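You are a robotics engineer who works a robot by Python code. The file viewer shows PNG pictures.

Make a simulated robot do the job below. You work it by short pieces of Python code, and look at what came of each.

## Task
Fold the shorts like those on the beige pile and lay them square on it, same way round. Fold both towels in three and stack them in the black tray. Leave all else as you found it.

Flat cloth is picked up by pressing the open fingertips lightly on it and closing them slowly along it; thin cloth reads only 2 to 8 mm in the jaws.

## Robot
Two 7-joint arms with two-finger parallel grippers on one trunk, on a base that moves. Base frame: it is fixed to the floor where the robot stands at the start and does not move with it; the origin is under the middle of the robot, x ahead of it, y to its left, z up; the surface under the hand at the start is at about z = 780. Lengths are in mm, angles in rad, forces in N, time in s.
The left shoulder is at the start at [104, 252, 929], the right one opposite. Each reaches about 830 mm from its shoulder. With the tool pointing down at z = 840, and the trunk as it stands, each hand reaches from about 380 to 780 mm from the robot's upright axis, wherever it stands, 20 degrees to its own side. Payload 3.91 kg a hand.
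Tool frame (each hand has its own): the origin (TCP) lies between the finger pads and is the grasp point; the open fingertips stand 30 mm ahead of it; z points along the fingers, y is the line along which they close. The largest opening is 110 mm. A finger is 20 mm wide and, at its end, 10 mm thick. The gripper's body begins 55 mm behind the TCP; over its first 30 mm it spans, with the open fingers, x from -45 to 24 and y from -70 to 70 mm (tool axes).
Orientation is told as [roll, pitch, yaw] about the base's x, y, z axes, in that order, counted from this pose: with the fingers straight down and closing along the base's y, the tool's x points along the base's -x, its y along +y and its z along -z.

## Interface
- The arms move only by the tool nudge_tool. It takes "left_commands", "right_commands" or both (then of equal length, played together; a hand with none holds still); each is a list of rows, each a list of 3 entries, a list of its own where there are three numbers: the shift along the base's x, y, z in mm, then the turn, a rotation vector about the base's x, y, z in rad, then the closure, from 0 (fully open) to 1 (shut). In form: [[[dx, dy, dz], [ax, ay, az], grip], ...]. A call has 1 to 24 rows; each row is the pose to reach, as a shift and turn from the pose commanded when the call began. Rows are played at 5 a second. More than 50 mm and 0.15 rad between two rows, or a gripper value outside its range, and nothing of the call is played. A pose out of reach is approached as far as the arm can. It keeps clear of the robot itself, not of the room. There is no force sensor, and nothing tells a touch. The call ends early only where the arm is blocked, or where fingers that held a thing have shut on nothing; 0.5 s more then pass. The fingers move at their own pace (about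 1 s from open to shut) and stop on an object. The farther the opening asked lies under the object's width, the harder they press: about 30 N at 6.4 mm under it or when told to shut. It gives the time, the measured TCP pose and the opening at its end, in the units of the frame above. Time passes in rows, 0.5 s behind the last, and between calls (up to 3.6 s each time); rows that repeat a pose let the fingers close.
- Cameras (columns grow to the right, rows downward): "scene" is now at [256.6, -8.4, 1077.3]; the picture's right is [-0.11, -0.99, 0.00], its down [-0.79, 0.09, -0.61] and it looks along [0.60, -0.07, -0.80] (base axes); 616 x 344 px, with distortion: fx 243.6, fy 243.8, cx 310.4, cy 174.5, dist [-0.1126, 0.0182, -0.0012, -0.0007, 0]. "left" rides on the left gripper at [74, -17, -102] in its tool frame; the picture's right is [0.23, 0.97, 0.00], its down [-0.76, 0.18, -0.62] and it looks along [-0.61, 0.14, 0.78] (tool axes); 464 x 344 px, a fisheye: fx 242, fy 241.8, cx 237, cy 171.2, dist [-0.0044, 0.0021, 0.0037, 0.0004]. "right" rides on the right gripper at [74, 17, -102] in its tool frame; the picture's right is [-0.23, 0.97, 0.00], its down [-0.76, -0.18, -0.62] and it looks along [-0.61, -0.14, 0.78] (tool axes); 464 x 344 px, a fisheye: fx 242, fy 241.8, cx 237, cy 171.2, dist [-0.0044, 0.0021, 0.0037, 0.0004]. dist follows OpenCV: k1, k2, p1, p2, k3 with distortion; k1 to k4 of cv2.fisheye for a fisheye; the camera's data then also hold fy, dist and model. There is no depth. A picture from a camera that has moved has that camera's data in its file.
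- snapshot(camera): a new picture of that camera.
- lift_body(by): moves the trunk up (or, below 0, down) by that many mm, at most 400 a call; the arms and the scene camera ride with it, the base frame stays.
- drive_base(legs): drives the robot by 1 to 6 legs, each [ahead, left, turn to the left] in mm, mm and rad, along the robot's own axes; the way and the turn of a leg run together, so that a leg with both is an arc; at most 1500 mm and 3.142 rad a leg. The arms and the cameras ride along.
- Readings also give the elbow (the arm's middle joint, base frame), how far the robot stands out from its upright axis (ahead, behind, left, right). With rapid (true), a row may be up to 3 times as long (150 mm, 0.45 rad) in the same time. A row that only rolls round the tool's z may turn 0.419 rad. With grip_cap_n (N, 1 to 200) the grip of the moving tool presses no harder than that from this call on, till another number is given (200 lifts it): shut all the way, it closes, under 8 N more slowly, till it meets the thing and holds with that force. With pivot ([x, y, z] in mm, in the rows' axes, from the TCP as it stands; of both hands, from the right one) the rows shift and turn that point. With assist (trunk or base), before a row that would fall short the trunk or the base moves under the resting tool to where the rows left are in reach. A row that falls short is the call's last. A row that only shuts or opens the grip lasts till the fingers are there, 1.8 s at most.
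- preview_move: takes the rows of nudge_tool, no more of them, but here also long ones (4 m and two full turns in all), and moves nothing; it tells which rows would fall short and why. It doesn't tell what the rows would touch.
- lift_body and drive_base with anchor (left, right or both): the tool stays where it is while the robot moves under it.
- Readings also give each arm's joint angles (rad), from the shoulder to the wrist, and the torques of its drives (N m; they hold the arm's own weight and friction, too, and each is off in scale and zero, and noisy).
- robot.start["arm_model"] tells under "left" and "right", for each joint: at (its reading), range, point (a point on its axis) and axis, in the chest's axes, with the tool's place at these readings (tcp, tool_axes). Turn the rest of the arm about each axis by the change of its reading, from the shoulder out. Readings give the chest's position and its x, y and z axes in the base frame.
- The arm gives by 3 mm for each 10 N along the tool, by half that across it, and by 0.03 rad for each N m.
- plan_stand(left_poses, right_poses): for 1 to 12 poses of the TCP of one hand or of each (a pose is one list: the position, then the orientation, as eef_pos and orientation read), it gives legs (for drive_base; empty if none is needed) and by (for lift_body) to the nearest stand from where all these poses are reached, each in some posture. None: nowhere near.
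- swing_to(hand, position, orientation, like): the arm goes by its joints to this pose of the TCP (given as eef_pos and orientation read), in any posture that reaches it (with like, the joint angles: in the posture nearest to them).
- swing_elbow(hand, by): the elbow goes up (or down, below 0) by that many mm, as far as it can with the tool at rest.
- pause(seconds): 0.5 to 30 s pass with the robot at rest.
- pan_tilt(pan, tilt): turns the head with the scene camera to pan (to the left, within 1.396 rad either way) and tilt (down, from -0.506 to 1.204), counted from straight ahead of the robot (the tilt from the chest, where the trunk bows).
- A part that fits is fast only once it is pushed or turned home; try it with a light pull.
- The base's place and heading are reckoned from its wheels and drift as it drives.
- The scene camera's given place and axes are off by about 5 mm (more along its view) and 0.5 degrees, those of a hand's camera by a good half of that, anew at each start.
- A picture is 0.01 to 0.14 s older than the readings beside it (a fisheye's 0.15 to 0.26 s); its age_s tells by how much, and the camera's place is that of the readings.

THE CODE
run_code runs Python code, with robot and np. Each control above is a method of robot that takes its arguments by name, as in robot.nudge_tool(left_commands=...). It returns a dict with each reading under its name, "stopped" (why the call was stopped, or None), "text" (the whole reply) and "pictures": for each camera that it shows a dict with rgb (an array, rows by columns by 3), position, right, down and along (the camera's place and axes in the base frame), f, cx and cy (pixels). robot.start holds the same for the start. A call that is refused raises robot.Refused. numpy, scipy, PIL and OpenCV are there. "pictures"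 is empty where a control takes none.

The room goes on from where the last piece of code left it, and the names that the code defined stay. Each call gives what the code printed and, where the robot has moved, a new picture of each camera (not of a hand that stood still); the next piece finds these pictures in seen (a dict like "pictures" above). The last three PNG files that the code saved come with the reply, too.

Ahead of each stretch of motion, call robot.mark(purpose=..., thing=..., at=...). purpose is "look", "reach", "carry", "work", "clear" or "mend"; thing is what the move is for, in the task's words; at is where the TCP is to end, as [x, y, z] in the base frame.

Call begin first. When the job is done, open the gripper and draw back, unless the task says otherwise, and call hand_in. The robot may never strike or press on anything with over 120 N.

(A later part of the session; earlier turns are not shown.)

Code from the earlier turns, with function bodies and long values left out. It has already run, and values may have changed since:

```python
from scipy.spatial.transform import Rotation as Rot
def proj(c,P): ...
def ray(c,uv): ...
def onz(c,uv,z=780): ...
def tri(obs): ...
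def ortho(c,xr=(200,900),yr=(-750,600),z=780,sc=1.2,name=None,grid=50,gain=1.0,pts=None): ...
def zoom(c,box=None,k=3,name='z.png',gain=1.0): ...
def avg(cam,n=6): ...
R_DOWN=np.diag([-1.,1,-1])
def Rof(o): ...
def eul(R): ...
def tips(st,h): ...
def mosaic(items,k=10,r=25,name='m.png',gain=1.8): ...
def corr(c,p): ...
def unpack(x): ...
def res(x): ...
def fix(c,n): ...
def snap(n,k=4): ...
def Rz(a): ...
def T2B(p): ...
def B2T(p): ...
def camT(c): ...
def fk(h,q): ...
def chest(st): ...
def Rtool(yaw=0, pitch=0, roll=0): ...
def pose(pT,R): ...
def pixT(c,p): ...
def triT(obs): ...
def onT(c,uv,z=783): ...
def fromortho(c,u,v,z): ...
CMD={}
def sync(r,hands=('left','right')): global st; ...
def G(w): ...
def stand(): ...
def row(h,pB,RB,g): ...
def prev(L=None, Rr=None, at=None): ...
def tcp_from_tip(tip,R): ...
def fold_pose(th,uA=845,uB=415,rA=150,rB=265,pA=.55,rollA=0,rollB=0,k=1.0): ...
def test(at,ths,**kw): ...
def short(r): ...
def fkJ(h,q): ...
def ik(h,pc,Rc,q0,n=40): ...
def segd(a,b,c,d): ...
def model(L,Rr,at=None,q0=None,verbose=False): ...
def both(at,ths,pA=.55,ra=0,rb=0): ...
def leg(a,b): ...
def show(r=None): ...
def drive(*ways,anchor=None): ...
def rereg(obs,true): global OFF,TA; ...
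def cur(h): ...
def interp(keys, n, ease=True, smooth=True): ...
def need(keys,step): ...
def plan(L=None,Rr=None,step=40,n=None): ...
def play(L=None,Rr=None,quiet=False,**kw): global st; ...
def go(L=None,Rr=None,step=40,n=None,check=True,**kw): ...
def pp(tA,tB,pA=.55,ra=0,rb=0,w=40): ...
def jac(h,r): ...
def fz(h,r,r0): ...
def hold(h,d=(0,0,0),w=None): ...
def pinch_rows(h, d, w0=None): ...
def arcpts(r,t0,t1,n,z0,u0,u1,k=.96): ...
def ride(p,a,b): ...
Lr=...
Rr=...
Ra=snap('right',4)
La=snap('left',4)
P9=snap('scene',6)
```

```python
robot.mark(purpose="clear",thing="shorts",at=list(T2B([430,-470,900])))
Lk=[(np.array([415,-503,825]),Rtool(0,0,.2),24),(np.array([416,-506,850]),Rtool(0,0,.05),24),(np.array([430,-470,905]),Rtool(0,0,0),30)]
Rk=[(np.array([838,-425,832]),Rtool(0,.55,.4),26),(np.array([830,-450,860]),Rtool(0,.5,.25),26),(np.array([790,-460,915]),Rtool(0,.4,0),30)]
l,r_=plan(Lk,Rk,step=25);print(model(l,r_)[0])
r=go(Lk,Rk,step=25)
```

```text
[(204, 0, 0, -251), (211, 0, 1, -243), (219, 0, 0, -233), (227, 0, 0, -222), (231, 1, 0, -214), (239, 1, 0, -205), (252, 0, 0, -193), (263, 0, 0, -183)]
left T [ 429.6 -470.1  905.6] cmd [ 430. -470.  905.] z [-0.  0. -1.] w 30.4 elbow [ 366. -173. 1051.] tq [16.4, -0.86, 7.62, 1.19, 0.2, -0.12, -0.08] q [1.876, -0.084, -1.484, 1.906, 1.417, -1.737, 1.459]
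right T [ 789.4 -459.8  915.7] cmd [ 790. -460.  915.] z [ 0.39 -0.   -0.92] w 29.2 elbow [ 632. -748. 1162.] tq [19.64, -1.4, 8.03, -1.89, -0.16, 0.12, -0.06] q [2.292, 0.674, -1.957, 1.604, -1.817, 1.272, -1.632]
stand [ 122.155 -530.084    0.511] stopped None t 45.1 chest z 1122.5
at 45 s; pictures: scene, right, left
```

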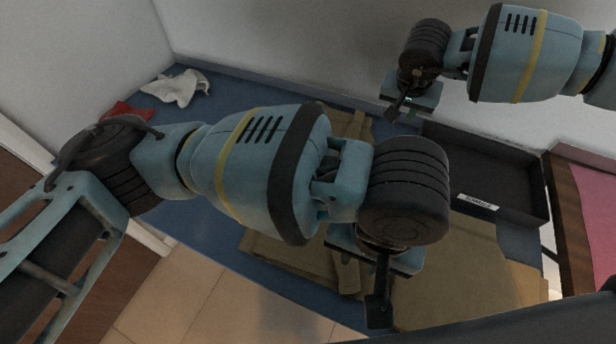

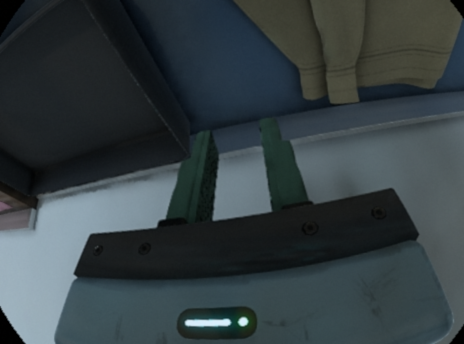

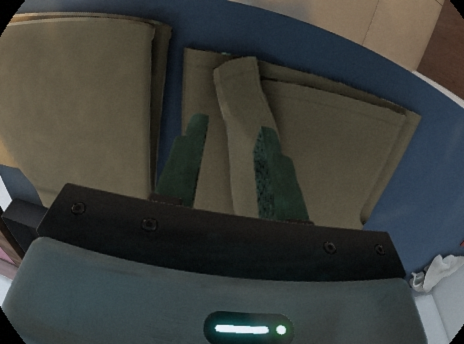

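```python
S1=(60,-360,0)
def unride(p,R,a,b): return ride(p,b,a),Rz(a[2]-b[2])@R
pL,RL=unride([580,-90,930],Rtool(np.pi/2),stand(),S1)
robot.mark(purpose="reach",thing="shorts",at=list(T2B([580,-90,930])))
Lk=[(np.array([440,-300,925]),Rtool(.8),40),(pL,RL,50)]
l,r_=plan(Lk,[hold('right')],step=45);print(pL,model(l,r_)[0])
r=go(Lk,None,step=45)
if r:
    r=drive(S1)
    r=robot.pan_tilt(pan=0,tilt=0.95);st=r
    P10=snap('scene',8);ortho(camT(P10),xr=(300,950),yr=(-900,450),z=783,name='o1.png',gain=1.4,sc=1.35)
    ortho(camT(P10),xr=(350,920),yr=(-600,-150),z=788,name='o2.png',gain=1.6,sc=2.2);
```

```text
[443.4994 -40.1474 930.    ] [(275, 0, 0, -159), (280, 0, 0, -143), (284, 1, 0, -125), (289, 0, 0, -106), (294, 0, 0, -86), (303, 0, 0, -66), (315, 0, 0, -47), (329, 0, 0, -30), (346, 0, 0, -15), (364, 0, 0, -2), (384, 0, 0, 9), (403, 0, 0, 17), (423, 0, 0, 23), (442, 0, 0, 28), (460, 0, 0, 32), (476, 1, 0, 34), (490, 0, 0, 36), (501, 0, 0, 37)]
left T [443.6 -40.5 929.6] cmd [443.5 -40.1 930. ] z [-0. -0. -1.] w 50.3 elbow [ 148.   40. 1081.] tq [18.57, 2.69, 7.99, 1.44, 0.11, 0.05, 0.01] q [1.911, 0.862, -1.33, 1.752, 1.491, -1.705, 2.445]
right T [ 789.8 -460.2  915. ] cmd [ 790. -460.  915.] z [ 0.39 -0.   -0.92] w 29.2 elbow [ 632. -748. 1161.] tq [19.65, -1.32, 7.92, -1.56, -0.23, 0.11, -0.08] q [2.292, 0.674, -1.957, 1.604, -1.817, 1.271, -1.632]
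stand [ 122.155 -530.084    0.511] stopped None t 49.0 chest z 1122.2
[[-17.305750000919097, 182.25314846738786, -0.511377362308897]]
left T [575.8 -78.5 930.2] cmd [575.8 -78.5 930.2] z [-0. -0. -1.] w 50.3 elbow [ 353.  131. 1081.] tq [18.68, 2.93, 7.7, 1.01, 0.14, 0.04, -0.03] q [1.913, 0.864, -1.33, 1.754, 1.491, -1.707, 2.443]
right T [ 684.5 -611.9  915. ] cmd [ 684.5 -611.9  915. ] z [ 0.34 -0.18 -0.92] w 29.2 elbow [ 410. -792. 1161.] tq [19.57, -1.61, 7.83, -1.7, -0.23, 0.05, -0.1] q [2.292, 0.675, -1.957, 1.604, -1.817, 1.271, -1.632]
stand [  56.99  -362.552    0.026] stopped None t 51.4 chest z 1122.0
at 52 s; pictures: scene, right, left, o1.png, o2.png
```

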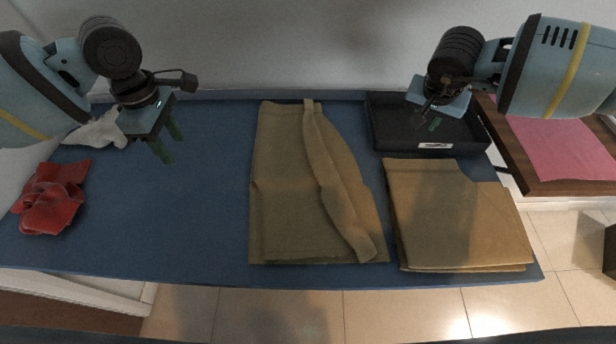

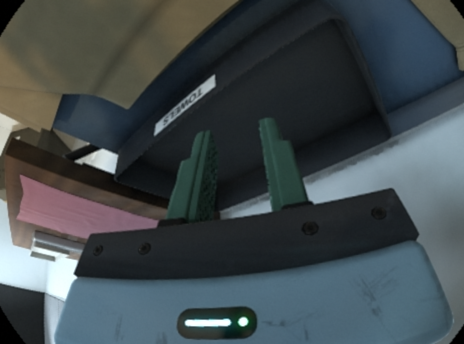

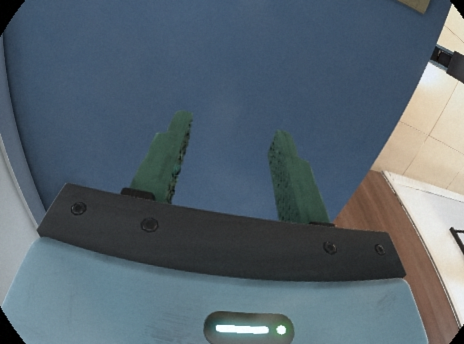

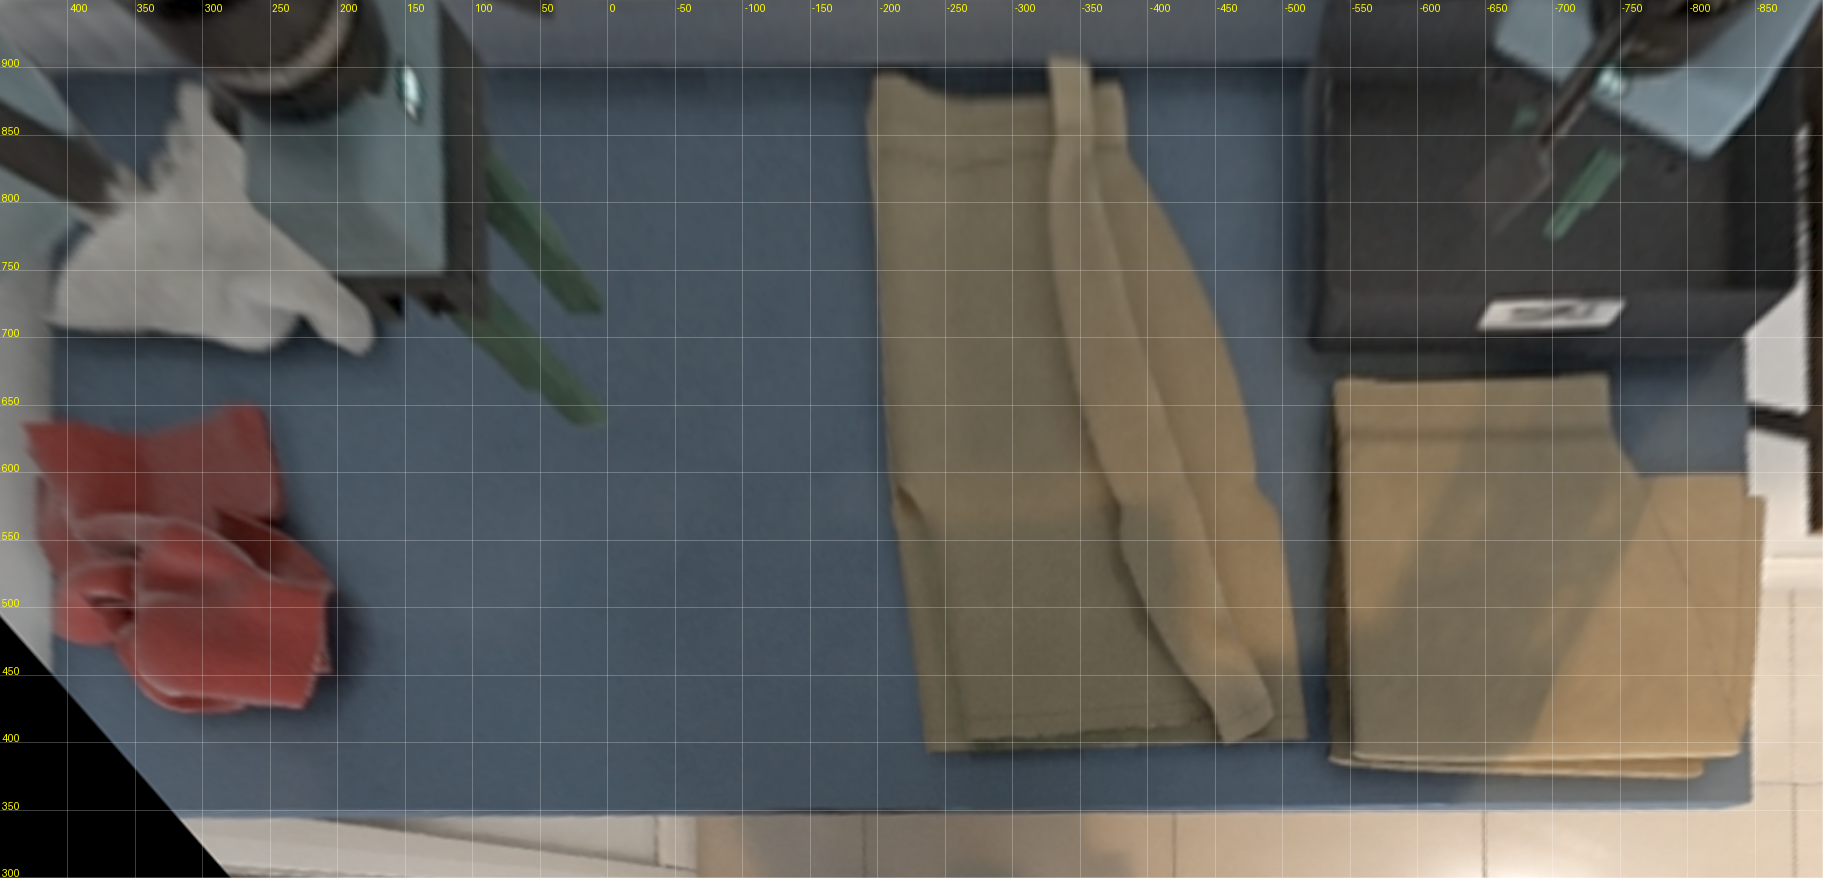

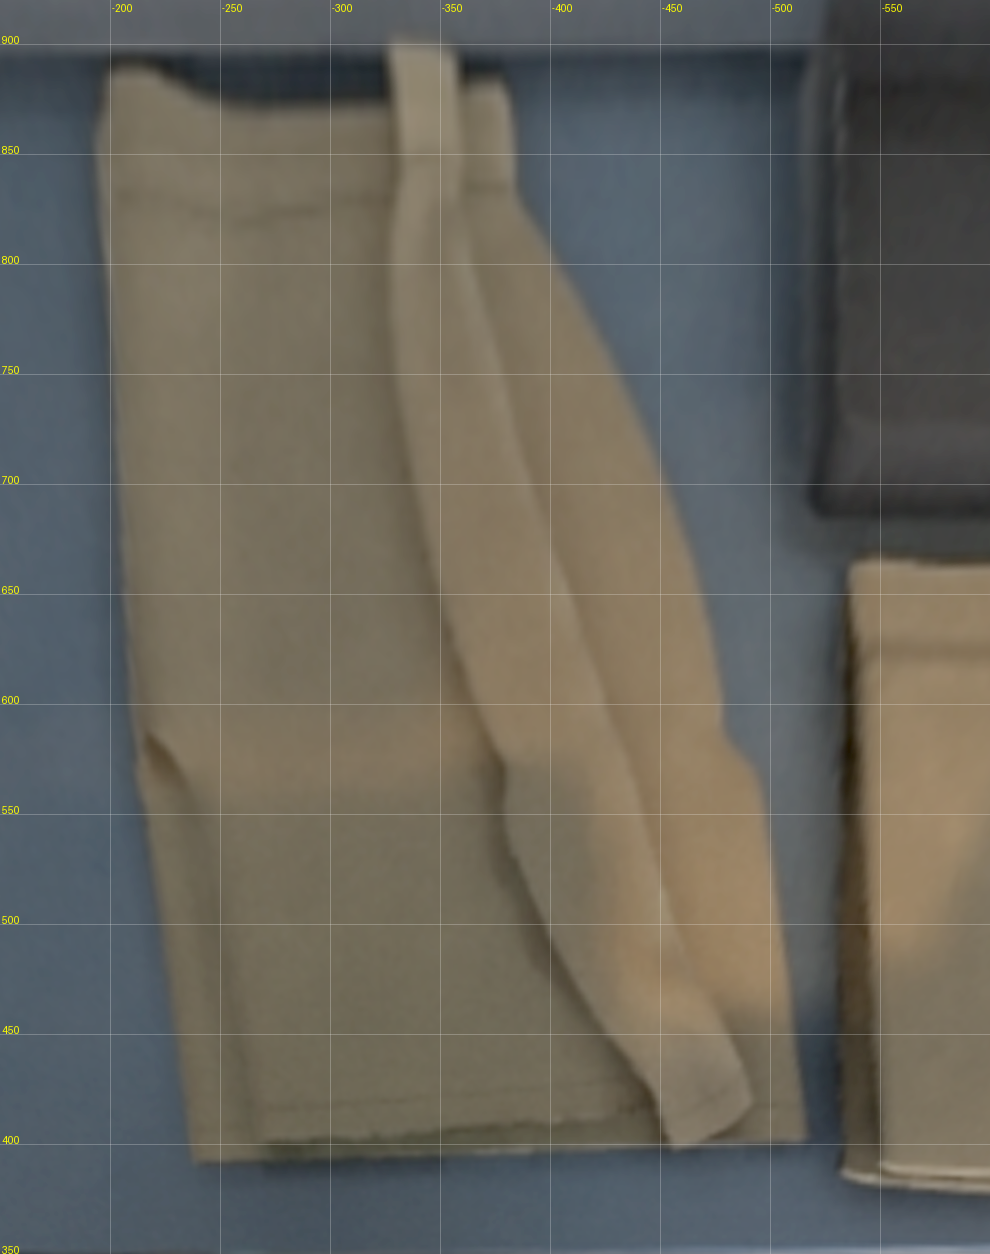

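```python
rereg([(690,-520),(356,-847),(345,300),(897,0)],[(686,-526),(351,-849),(351,299),(900,-6)])
ortho(camT(P10),xr=(340,920),yr=(-900,-150),z=788,name='o2.png',gain=1.6,sc=2.0)
def Rw(yaw=0,pitch=0,roll=0): return Rot.from_euler('x',roll).as_matrix()@Rot.from_euler('y',-pitch).as_matrix()@Rz(yaw)@R_DOWN
def K(tip,R,w=0): return (tcp_from_tip(tip,R),R,w)
H=np.pi/2
L=[K([605,-247,850],Rw(H)),K([605,-247,780],Rw(H)),K([605,-247,1090],Rw(H)),K([700,-247,1090],Rw(H,.2))]
Rr=[K([605,-460,850],Rw(H)),K([605,-460,780],Rw(H)),K([605,-460,1090],Rw(H)),K([700,-460,1090],Rw(H,.2))]
print(short(prev(L,Rr)));model(L,Rr,verbose=True)
for at in [(-40,-685,0),(0,-685,0),(0,-740,0),(20,-760,0)]:
  for pe in (.6,.85):
    tp=[(670,1090,.3),(660,1060,.3),(580,990,.35),(480,890,.5),(403,818,pe)]
    L=[K([u,-580,z],Rw(H,p)) for u,z,p in tp];Rr=[K([u,-795,z],Rw(H,p)) for u,z,p in tp]
    o,q=model(L,Rr,at);print(at,pe,short(prev(L,Rr,at)),o,q['left'].round(2))
```

```text
TA 0.19061978894825202 OFF [ 1.2311 -1.914   0.    ] res [[1.5, 1.1], [-0.8, 0.4], [-0.3, -0.5], [-0.3, -1.0]] stand [  55.919 -360.816    0.016]
r:row 1, 2, 3, 4 (row 1: joint 7 at its end (1 is at the shoulder)
(213, 0, 186, 8) L [[432.0, 8.0, 1055.0], [605.0, -247.0, 1070.0]] R [[445.0, -720.0, 1114.0], [604.0, -460.0, 1070.0]] [ 1.87  0.43 -1.41  1.53  1.39 -1.64  2.64] [ 2.09  0.44 -1.72  1.55 -1.55  1.43 -2.97]
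(213, 0, 188, 3) L [[425.0, 3.0, 1022.0], [605.0, -247.0, 1000.0]] R [[448.0, -709.0, 1094.0], [604.0, -460.0, 1000.0]] [ 1.77  0.41 -1.47  1.48  1.3  -1.53  2.61] [ 2.04  0.4  -1.87  1.49 -1.58  1.26 -2.97]
(205, 1, 200, -20) L [[437.0, -20.0, 1185.0], [605.0, -247.0, 1310.0]] R [[448.0, -688.0, 1174.0], [607.0, -461.0, 1310.0]] [ 2.27  0.34 -1.26  1.34  1.68 -1.98  2.61] [ 2.23  0.33 -1.19  1.34 -1.5   1.98 -2.97]
(213, 0, 272, -55) L [[444.0, -55.0, 1191.0], [656.0, -247.0, 1306.0]] R [[446.0, -664.0, 1207.0], [655.0, -460.0, 1305.0]] [ 2.29  0.23 -1.3   1.05  1.45 -1.81  2.37] [ 2.35  0.26 -1.43  1.08 -1.59  1.75 -2.97]
(-40, -685, 0) 0.6 r:row 1, 2, 3, 4 (row 1: joint 7 at its end (1 is at the shoulder) [(215, 0, 341, -432), (215, 0, 311, -406), (215, 0, 190, -324), (215, 1, 2, -281), (215, 1, 0, -283)] [ 1.34  0.55 -1.26  2.33  0.4  -1.84  2.97]
(-40, -685, 0) 0.85 r:row 1, 2, 3, 4 (row 1: joint 7 at its end (1 is at the shoulder) [(215, 0, 341, -432), (215, 0, 311, -406), (215, 0, 190, -324), (215, 1, 2, -281), (215, 1, 0, -279)] [ 1.24  0.57 -1.37  2.38 -0.   -1.8   2.97]
(0, -685, 0) 0.6 r:row 1, 2, 3, 4 (row 1: joint 7 at its end (1 is at the shoulder) [(215, 0, 285, -386), (215, 0, 262, -369), (215, 0, 154, -307), (215, 1, 0, -288), (215, 1, 0, -290)] [ 1.23  0.53 -1.25  2.44  0.31 -1.95  2.97]
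(0, -685, 0) 0.85 r:row 1, 2, 3, 4 (row 1: joint 7 at its end (1 is at the shoulder) [(215, 0, 285, -386), (215, 0, 262, -369), (215, 0, 154, -307), (215, 1, 0, -288), (215, 0, 0, -284)] [ 1.17  0.55 -1.41  2.47 -0.1  -1.9   2.97]
(0, -740, 0) 0.6 l:row 5 (row 5: joint 4, 7 at its end (1 is at the shoulder) | r:row 1, 2, 3, 4 (row 1: joint 7 at its end (1 is at the shoulder) [(215, 0, 277, -398), (215, 0, 253, -382), (215, 0, 137, -319), (215, 1, 0, -281), (215, 17, 0, -282)] [ 1.23  0.75 -1.22  2.48  0.37 -1.82  2.97]
(0, -740, 0) 0.85 l:row 5 (row 5: joint 4, 7 at its end (1 is at the shoulder) | r:row 1, 2, 3, 4 (row 1: joint 7 at its end (1 is at the shoulder) [(215, 0, 277, -398), (215, 0, 253, -382), (215, 0, 137, -319), (215, 1, 0, -281), (214, 37, 0, -276)] [ 1.12  0.77 -1.35  2.48 -0.08 -1.77  2.97]
(20, -760, 0) 0.6 l:row 5 (row 5: joint 4, 7 at its end (1 is at the shoulder) | r:row 1, 2, 3, 4 (row 1: joint 7 at its end (1 is at the shoulder) [(215, 0, 251, -389), (215, 0, 228, -374), (215, 0, 114, -317), (215, 1, 0, -281), (217, 55, 0, -279)] [ 1.17  0.84 -1.2   2.48  0.35 -1.81  2.97]
(20, -760, 0) 0.85 l:row 5 (row 5: joint 4, 7 at its end (1 is at the shoulder) | r:row 1, 2, 3, 4 (row 1: joint 7 at its end (1 is at the shoulder) [(215, 0, 251, -389), (215, 0, 228, -374), (215, 0, 114, -317), (215, 1, 0, -281), (218, 73, 0, -273)] [ 1.05  0.87 -1.34  2.48 -0.13 -1.74  2.97]
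at 52 s; pictures: scene, o2.png
```

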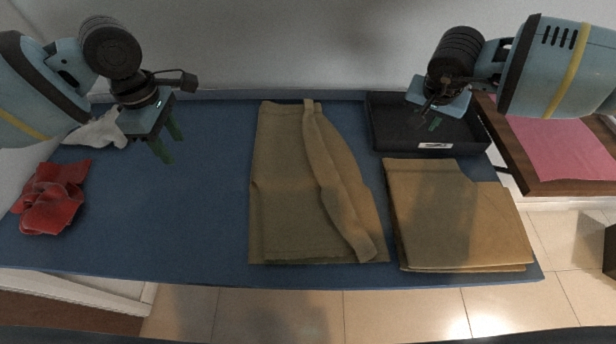

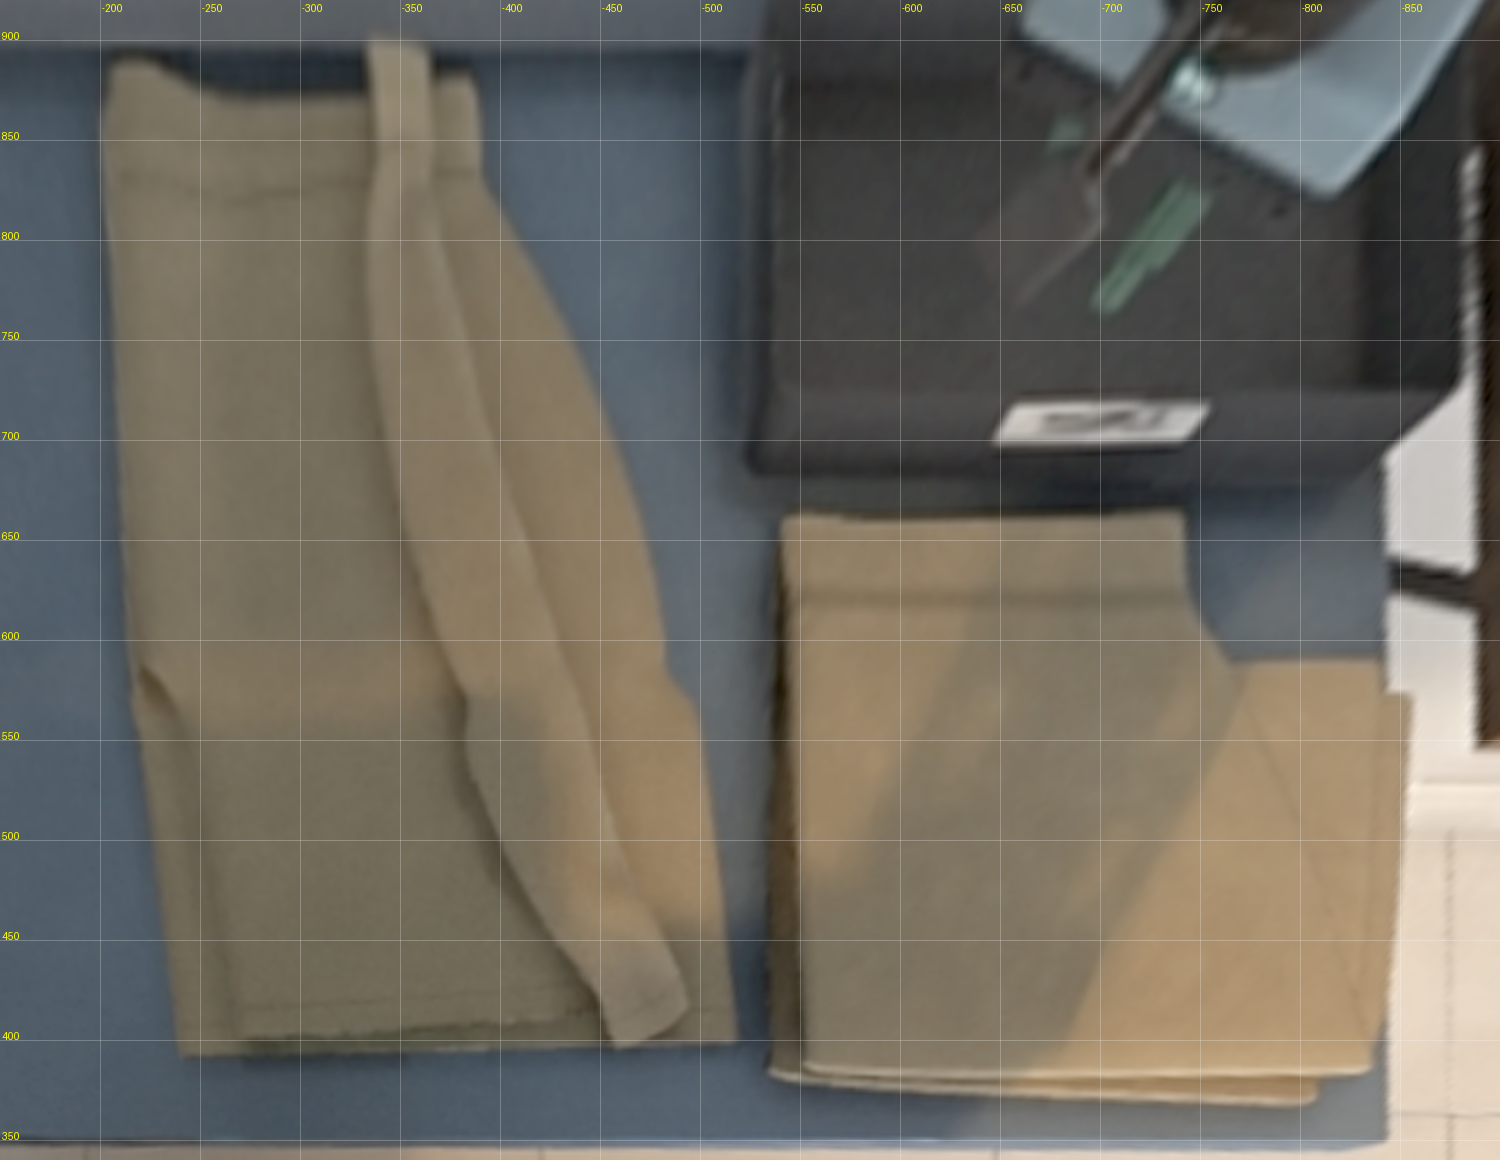

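```python
RN=Rw(-H)
for at in [(-40,-685,0),(0,-685,0),(0,-720,0)]:
    tp=[(670,1090,.3),(660,1060,.3),(580,990,.35),(480,890,.5),(403,818,.85)]
    L=[(cur('left')[0],Rw(0),0)]+[K([u,-580,z],Rw(-H,p)) for u,z,p in tp];Rr=[cur('right')]+[K([u,-795,z],Rw(-H,p)) for u,z,p in tp]
    L[0]=(ride(L[0][0],stand(),at),L[0][1],0);Rr[0]=(ride(Rr[0][0],stand(),at),Rr[0][1],0)
    print(at,short(prev(L,Rr,at)))
robot.mark(purpose="mend",thing="shorts",at=list(T2B([605,-340,820])))
Lk=[(np.array([585,-75,925]),Rw(0),50),(np.array([600,-75,900]),RN,44)]
Rk=[(np.array([630,-430,905]),Rw(-1.2,.1),44),K([605,-342,830],RN,44),K([605,-340,797],RN,44)]
l,r_=plan(Lk,Rk,n=24);print(model(l,r_)[0])
l=interp([cur('left')]+Lk,24,ease=False)
print(short(prev(l,r_)))
if short(prev(l,r_))=='ok': r=play(l,r_)
```

```text
(-40, -685, 0) ok
(0, -685, 0) ok
(0, -720, 0) l:row 6 (row 6: joint 4 at its end (1 is at the shoulder)
[(494, 0, 0, 130), (486, 0, 0, 130), (478, 0, 0, 130), (469, 0, 0, 131), (459, 0, 0, 131), (448, 0, 0, 131), (437, 0, 0, 131), (426, 0, 0, 131), (414, 0, 0, 131), (403, 0, 0, 131), (391, 0, 0, 131), (379, 0, 0, 130), (368, 0, 0, 130), (357, 0, 0, 129), (340, 0, 0, 129), (321, 0, 0, 128), (304, 0, 0, 128), (288, 0, 0, 127), (277, 0, 0, 126), (270, 0, 0, 125), (267, 0, 0, 125), (266, 0, 0, 124), (265, 0, 0, 123), (265, 0, 0, 123)]
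l:row 24 (row 24: joint 6, 7 at its end (1 is at the shoulder)
at 52 s; pictures: scene
```

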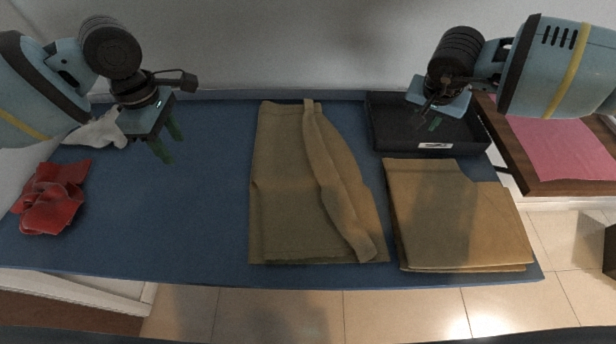

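```python
Lk=[(np.array([585,-75,925]),Rw(0.2),50),(np.array([600,-75,905]),Rw(-1.2),44)]
l,r_=plan(Lk,Rk,n=21);l=interp([cur('left')]+Lk,21,ease=False)
m=short(prev(l,r_));print(m)
def touch(hands,step=2.0,lag=1.0,nmax=6):
    # go down in small steps until the measured height stays behind the commanded one
    global st
    for i in range(nmax):
        d={h:st[h+'_eef_pos'][2]-CMD[h][0][2] for h in hands}
        print({h:(round(CMD[h][0][2],1),round(d[h],1)) for h in hands})
        todo=[h for h in hands if d[h]<lag]
        if not todo:break
        play(*[[hold(h,(0,0,-step))] if h in todo else None for h in('left','right')],quiet=True)
if m=='ok':
    r=play(l,r_)
    r=play(None,[hold('right',(0,0,-6)),hold('right',(0,0,-10))])
```

```text
ok
left T [599.6 -74.7 904.7] cmd [600. -75. 905.] z [-0.  0. -1.] w 44.4 elbow [ 364.  122. 1079.] tq [19.19, 2.55, 8.3, 1.09, 0.24, 0.06, -0.11] q [1.909, 0.834, -1.396, 1.649, 1.466, -1.634, -0.412]
right T [ 604.4 -339.1  827.3] cmd [ 605. -340.  827.] z [-0. -0. -1.] w 42.2 elbow [ 462. -602. 1092.] tq [20.33, -0.32, 7.05, -0.81, 0.07, -0.04, -0.08] q [2.028, 0.072, -1.817, 1.236, -1.531, 1.323, -0.394]
stand [  55.919 -360.816    0.016] stopped None t 57.1 chest z 1123.4
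left T [599.5 -74.6 904.6] cmd [600. -75. 905.] z [ 0.  0. -1.] w 44.4 elbow [ 362.  123. 1079.] tq [19.63, 2.54, 7.96, 1.21, 0.18, -0.05, -0.06] q [1.908, 0.834, -1.396, 1.651, 1.466, -1.634, -0.41]
right T [ 604.9 -338.9  817.4] cmd [ 605. -340.  817.] z [-0. -0. -1.] w 42.2 elbow [ 461. -600. 1086.] tq [20.62, -0.44, 6.91, -0.45, 0.07, 0.07, -0.04] q [2.012, 0.068, -1.824, 1.223, -1.541, 1.311, -0.398]
stand [  55.919 -360.816    0.016] stopped None t 57.7 chest z 1123.4
at 58 s; pictures: scene, right, left
```

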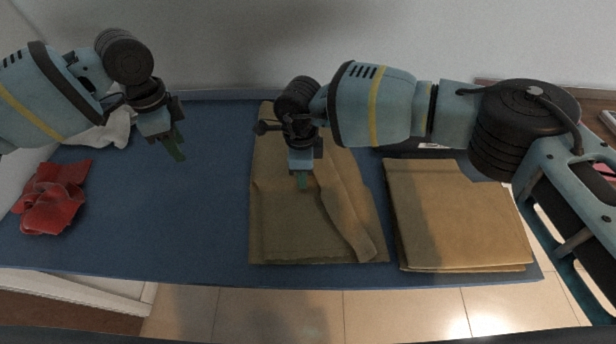

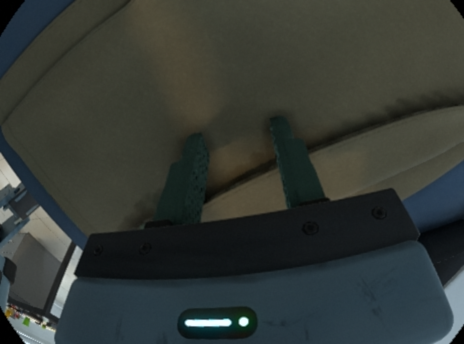

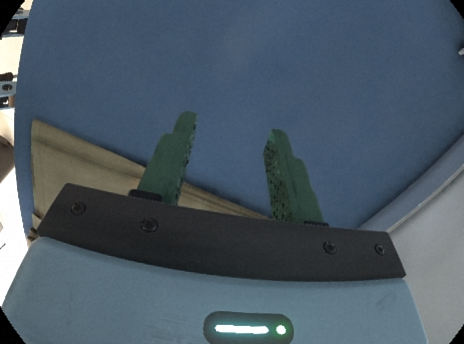

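```python
touch(['right'],step=2.0,lag=1.2,nmax=4)
show()
```

```text
{'right': (np.float64(817.0), np.float64(0.4))}
{'right': (np.float64(815.0), np.float64(1.7))}
left T [599.4 -74.6 904.7] cmd [600. -75. 905.] z [ 0.  0. -1.] w 44.4 elbow [ 362.  123. 1079.] tq [19.51, 2.26, 7.79, 1.21, 0.14, -0.04, -0.05] q [1.908, 0.834, -1.396, 1.651, 1.466, -1.634, -0.41]
right T [ 604.8 -338.9  816.7] cmd [ 605. -340.  815.] z [ 0. -0. -1.] w 42.2 elbow [ 461. -600. 1086.] tq [19.05, -0.48, 6.37, -0.75, 0.08, -0.02, -0.07] q [2.011, 0.066, -1.826, 1.222, -1.541, 1.309, -0.398]
stand [  55.919 -360.816    0.016] stopped None t 58.2 chest z 1123.4
at 58 s; pictures: scene
```

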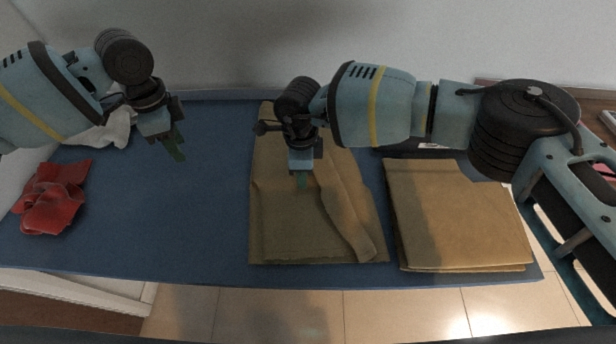

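```python
robot.mark(purpose="mend",thing="shorts",at=list(T2B([605,-500,820])))
Rr=[(np.array([605,-340,819.5]),RN,44)]+[(np.array([605,v,819.5]),RN,44) for v in np.arange(-352,-441,-14.5)]
r=play(None,Rr)
P11=snap('scene',4);ortho(camT(P11),xr=(340,920),yr=(-650,-150),z=788,name='o2.png',gain=1.6,sc=2.0);
```

```text
left T [599.5 -74.8 904.8] cmd [600. -75. 905.] z [ 0.  0. -1.] w 44.4 elbow [ 362.  123. 1079.] tq [19.89, 1.86, 7.63, 1.1, 0.13, -0.07, -0.04] q [1.909, 0.834, -1.395, 1.651, 1.466, -1.634, -0.41]
right T [ 604.9 -438.5  819.8] cmd [ 605.  -439.   819.5] z [ 0. -0. -1.] w 42.2 elbow [ 453. -691. 1099.] tq [20.1, 0.45, 7.48, -0.36, 0.05, 0.08, -0.03] q [2.056, 0.342, -1.862, 1.463, -1.555, 1.274, -0.438]
stand [  55.919 -360.816    0.016] stopped None t 60.1 chest z 1123.0
at 60 s; pictures: scene, right, o2.png
```

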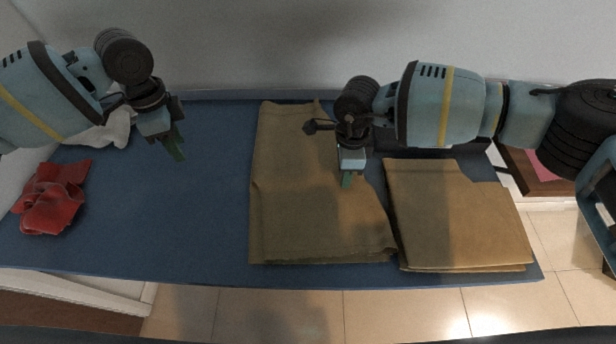

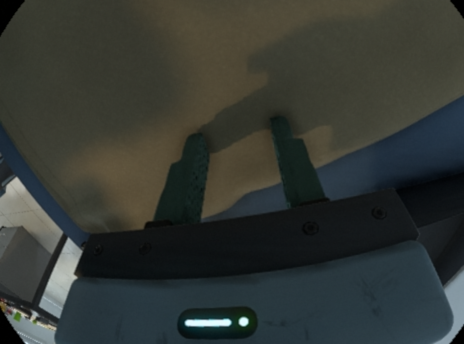

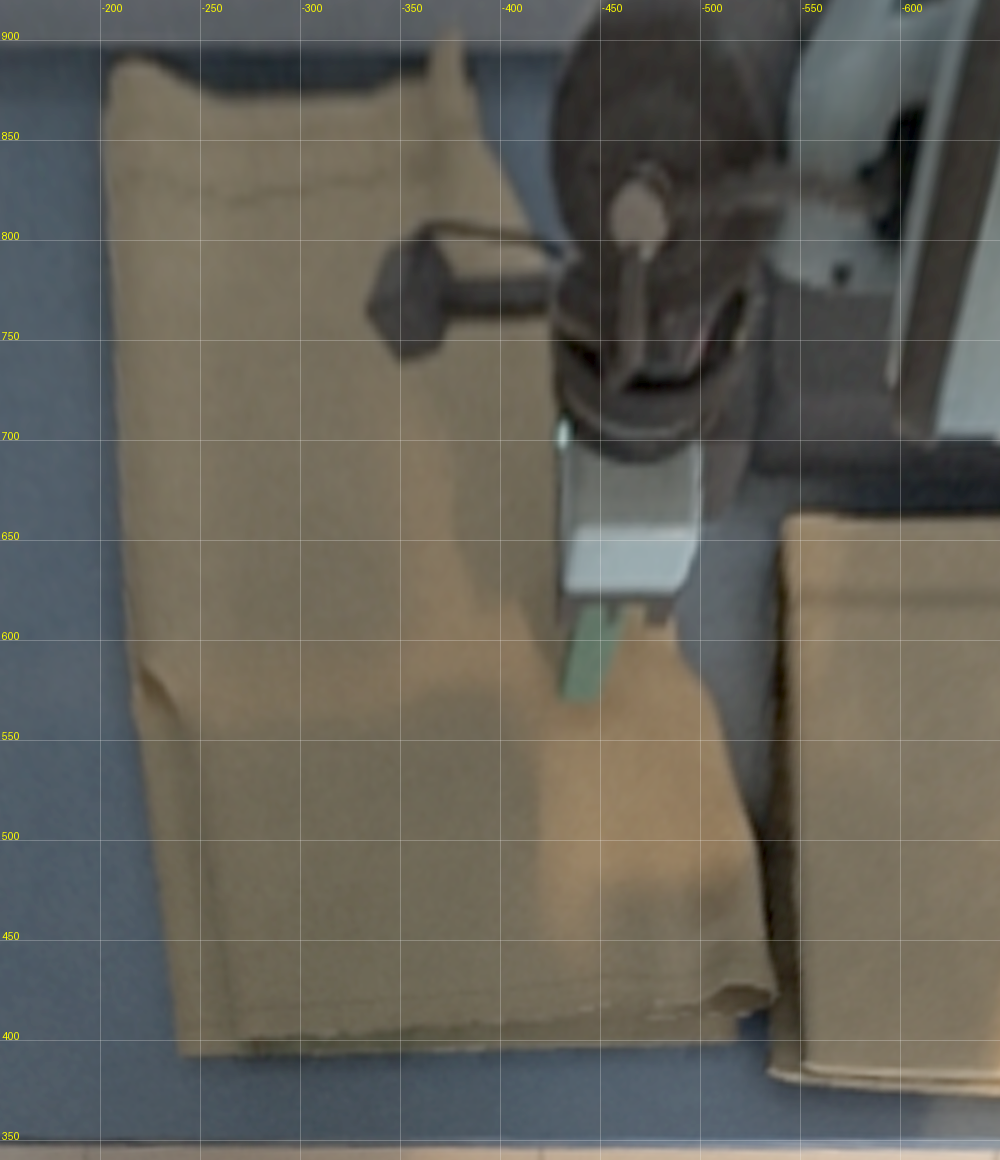

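```python
RP=Rw(-H+.045)
robot.mark(purpose="reach",thing="shorts",at=list(T2B([603,-247,811])))
Lk=[K([603,-215,845],RP,50),K([603,-245,805],RP,50),K([603,-246,786],RP,50)]
Rk=[K([609,-448,797],RP,50),K([613,-459,797],RP,50),K([613,-460,790],RP,50)]
r=go(Lk,Rk,step=28)
r=play([hold('left',(0,0,-3)),hold('left',(0,0,-5))],[hold('right',(0,0,-2.5)),hold('right',(0,0,-5))],quiet=True)
touch(['left','right'],step=2.0,lag=2.2,nmax=4);show()
```

```text
left T [ 603.1 -245.5  815.9] cmd [ 603. -246.  816.] z [-0.  0. -1.] w 50.3 elbow [ 428.    5. 1034.] tq [21.43, 1.67, 7.51, 2.65, 0.15, -0.1, -0.02] q [1.813, 0.421, -1.513, 1.487, 1.34, -1.508, -0.469]
right T [ 612.7 -458.9  820.4] cmd [ 613. -460.  820.] z [ 0. -0. -1.] w 49.1 elbow [ 449. -705. 1099.] tq [20.02, -0.09, 7.43, -0.85, 0.05, -0.05, -0.11] q [2.056, 0.382, -1.861, 1.459, -1.555, 1.278, -0.525]
stand [  56.017 -360.835    0.016] stopped None t 62.7 chest z 1122.9
{'left': (np.float64(811.0), np.float64(1.1)), 'right': (np.float64(815.0), np.float64(1.8))}
{'left': (np.float64(809.0), np.float64(2.1)), 'right': (np.float64(813.0), np.float64(3.1))}
{'left': (np.float64(807.0), np.float64(3.5)), 'right': (np.float64(813.0), np.float64(3.2))}
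left T [ 602.8 -245.7  810.5] cmd [ 603. -246.  807.] z [ 0.  0. -1.] w 50.3 elbow [ 426.    5. 1031.] tq [17.25, 0.51, 5.64, 1.56, 0.21, 0.16, -0.1] q [1.803, 0.419, -1.515, 1.48, 1.328, -1.496, -0.471]
right T [ 612.5 -458.9  816.2] cmd [ 613. -460.  813.] z [ 0. -0. -1.] w 49.1 elbow [ 450. -704. 1097.] tq [17.55, -0.33, 6.14, -0.81, 0.02, -0.16, -0.08] q [2.047, 0.38, -1.862, 1.452, -1.56, 1.272, -0.527]
stand [  55.919 -360.816    0.016] stopped None t 64.5 chest z 1123.1
at 65 s; pictures: scene, right, left
```

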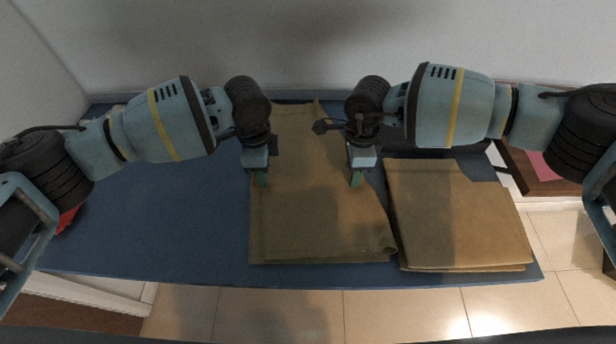

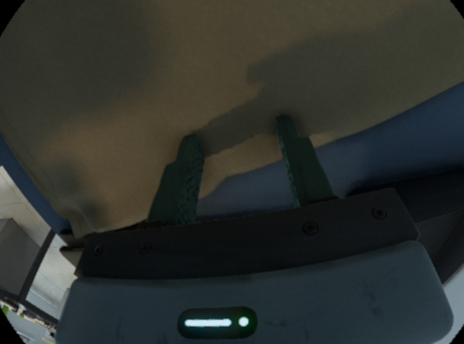

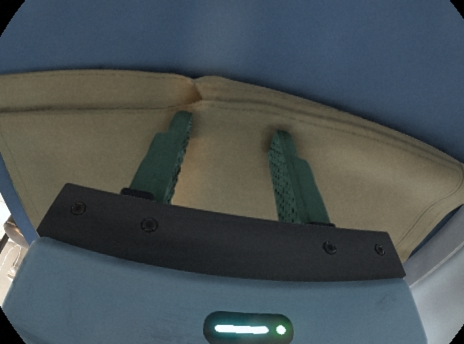

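```python
robot.mark(purpose="work",thing="shorts",at=list(T2B(cur('left')[0])))
r=play(pinch_rows('left',(0,0,0),50),pinch_rows('right',(0,0,0),50))
Ra=snap('right',3);La=snap('left',3)
zoom(Ra,(100,20,380,230),k=4,name='z1.png',gain=1.8);zoom(La,(100,20,380,230),k=4,name='z2.png',gain=1.5)
P11=snap('scene',4);ortho(camT(P11),xr=(340,920),yr=(-650,-150),z=788,name='o2.png',gain=1.6,sc=2.0);
```

```text
left T [ 603.  -245.8  810.2] cmd [ 603. -246.  807.] z [ 0. -0. -1.] w 9.7 elbow [ 427.    5. 1030.] tq [18.52, 1.38, 5.89, 1.49, 0.12, -0.13, -0.06] q [1.799, 0.422, -1.513, 1.484, 1.325, -1.492, -0.473]
right T [ 613.1 -458.7  816.2] cmd [ 613. -460.  813.] z [ 0.  0. -1.] w 7.1 elbow [ 449. -705. 1096.] tq [17.81, 0.17, 6.0, -0.45, 0.1, 0.04, -0.07] q [2.046, 0.384, -1.859, 1.454, -1.562, 1.267, -0.529]
stand [  55.919 -360.816    0.016] stopped None t 72.3 chest z 1123.0
at 72 s; pictures: scene, right, left, z1.png, z2.png, o2.png
```

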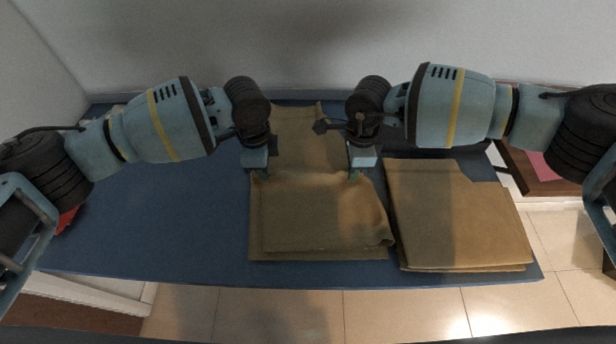

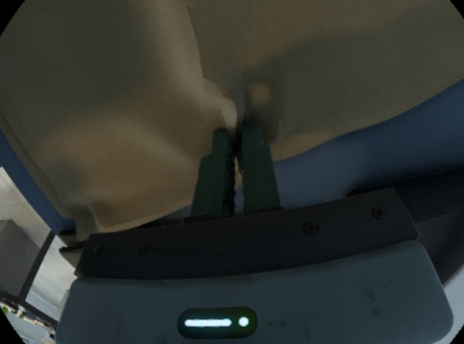

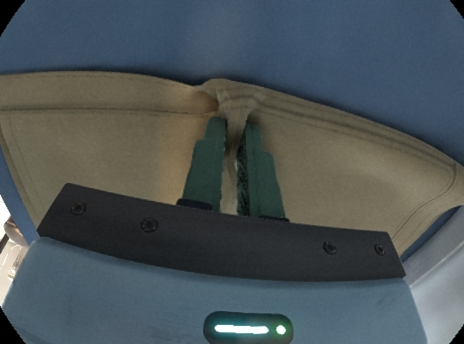

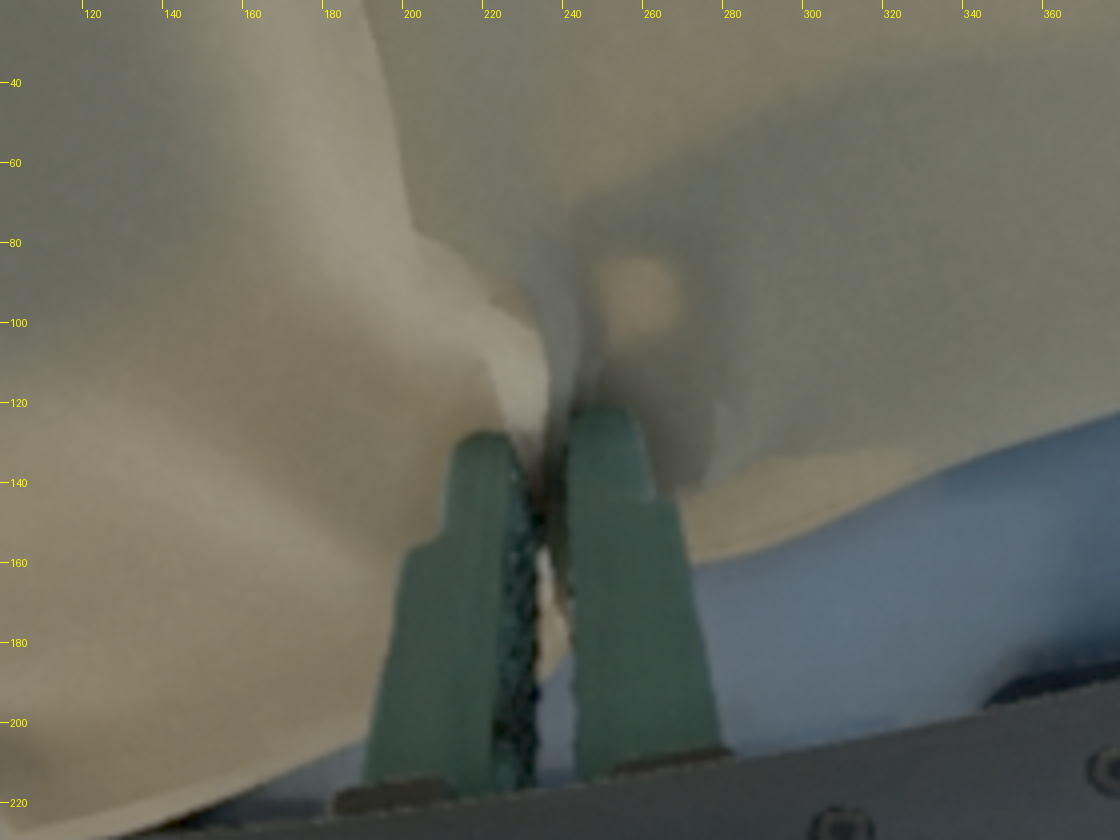

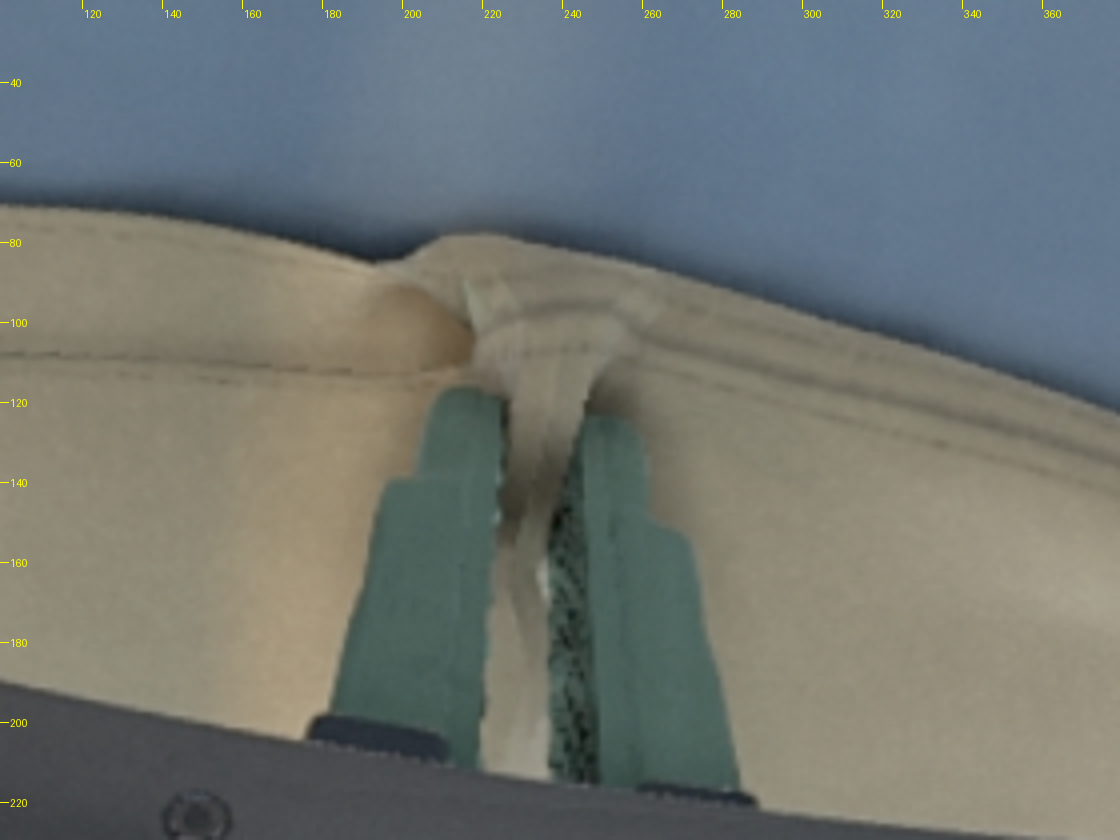

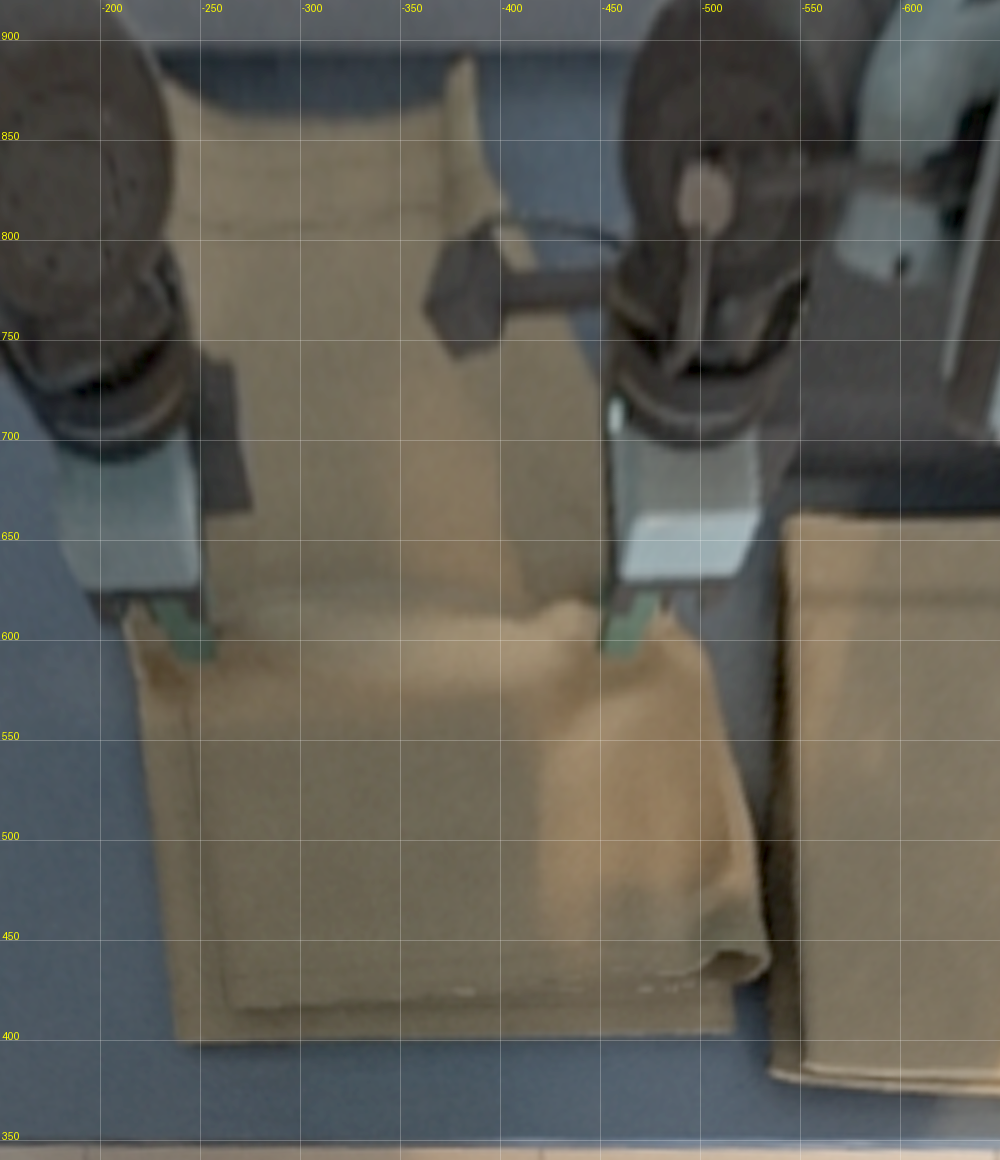

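```python
robot.mark(purpose="carry",thing="shorts",at=list(T2B([603,-246,1120])))
r=go([hold('left',(0,1,80))],[hold('right',(0,-1,80))],step=18)
P11=snap('scene',4);ortho(camT(P11),xr=(340,920),yr=(-650,-150),z=788,name='o2.png',gain=1.6,sc=2.0);
```

```text
left T [ 602.7 -244.5  887.4] cmd [ 603. -245.  887.] z [ 0.  0. -1.] w 9.5 elbow [ 432.   12. 1068.] tq [21.53, 1.88, 8.25, 1.77, 0.13, -0.13, -0.1] q [1.918, 0.443, -1.454, 1.548, 1.428, -1.614, -0.443]
right T [ 612.3 -460.7  893.2] cmd [ 613. -461.  893.] z [ 0.  0. -1.] w 6.5 elbow [ 445. -716. 1134.] tq [20.47, -0.16, 8.14, -1.31, 0.19, 0.19, -0.11] q [2.161, 0.421, -1.789, 1.515, -1.478, 1.389, -0.524]
stand [  55.919 -360.816    0.016] stopped None t 74.0 chest z 1122.7
at 75 s; pictures: scene, right, left, o2.png
```

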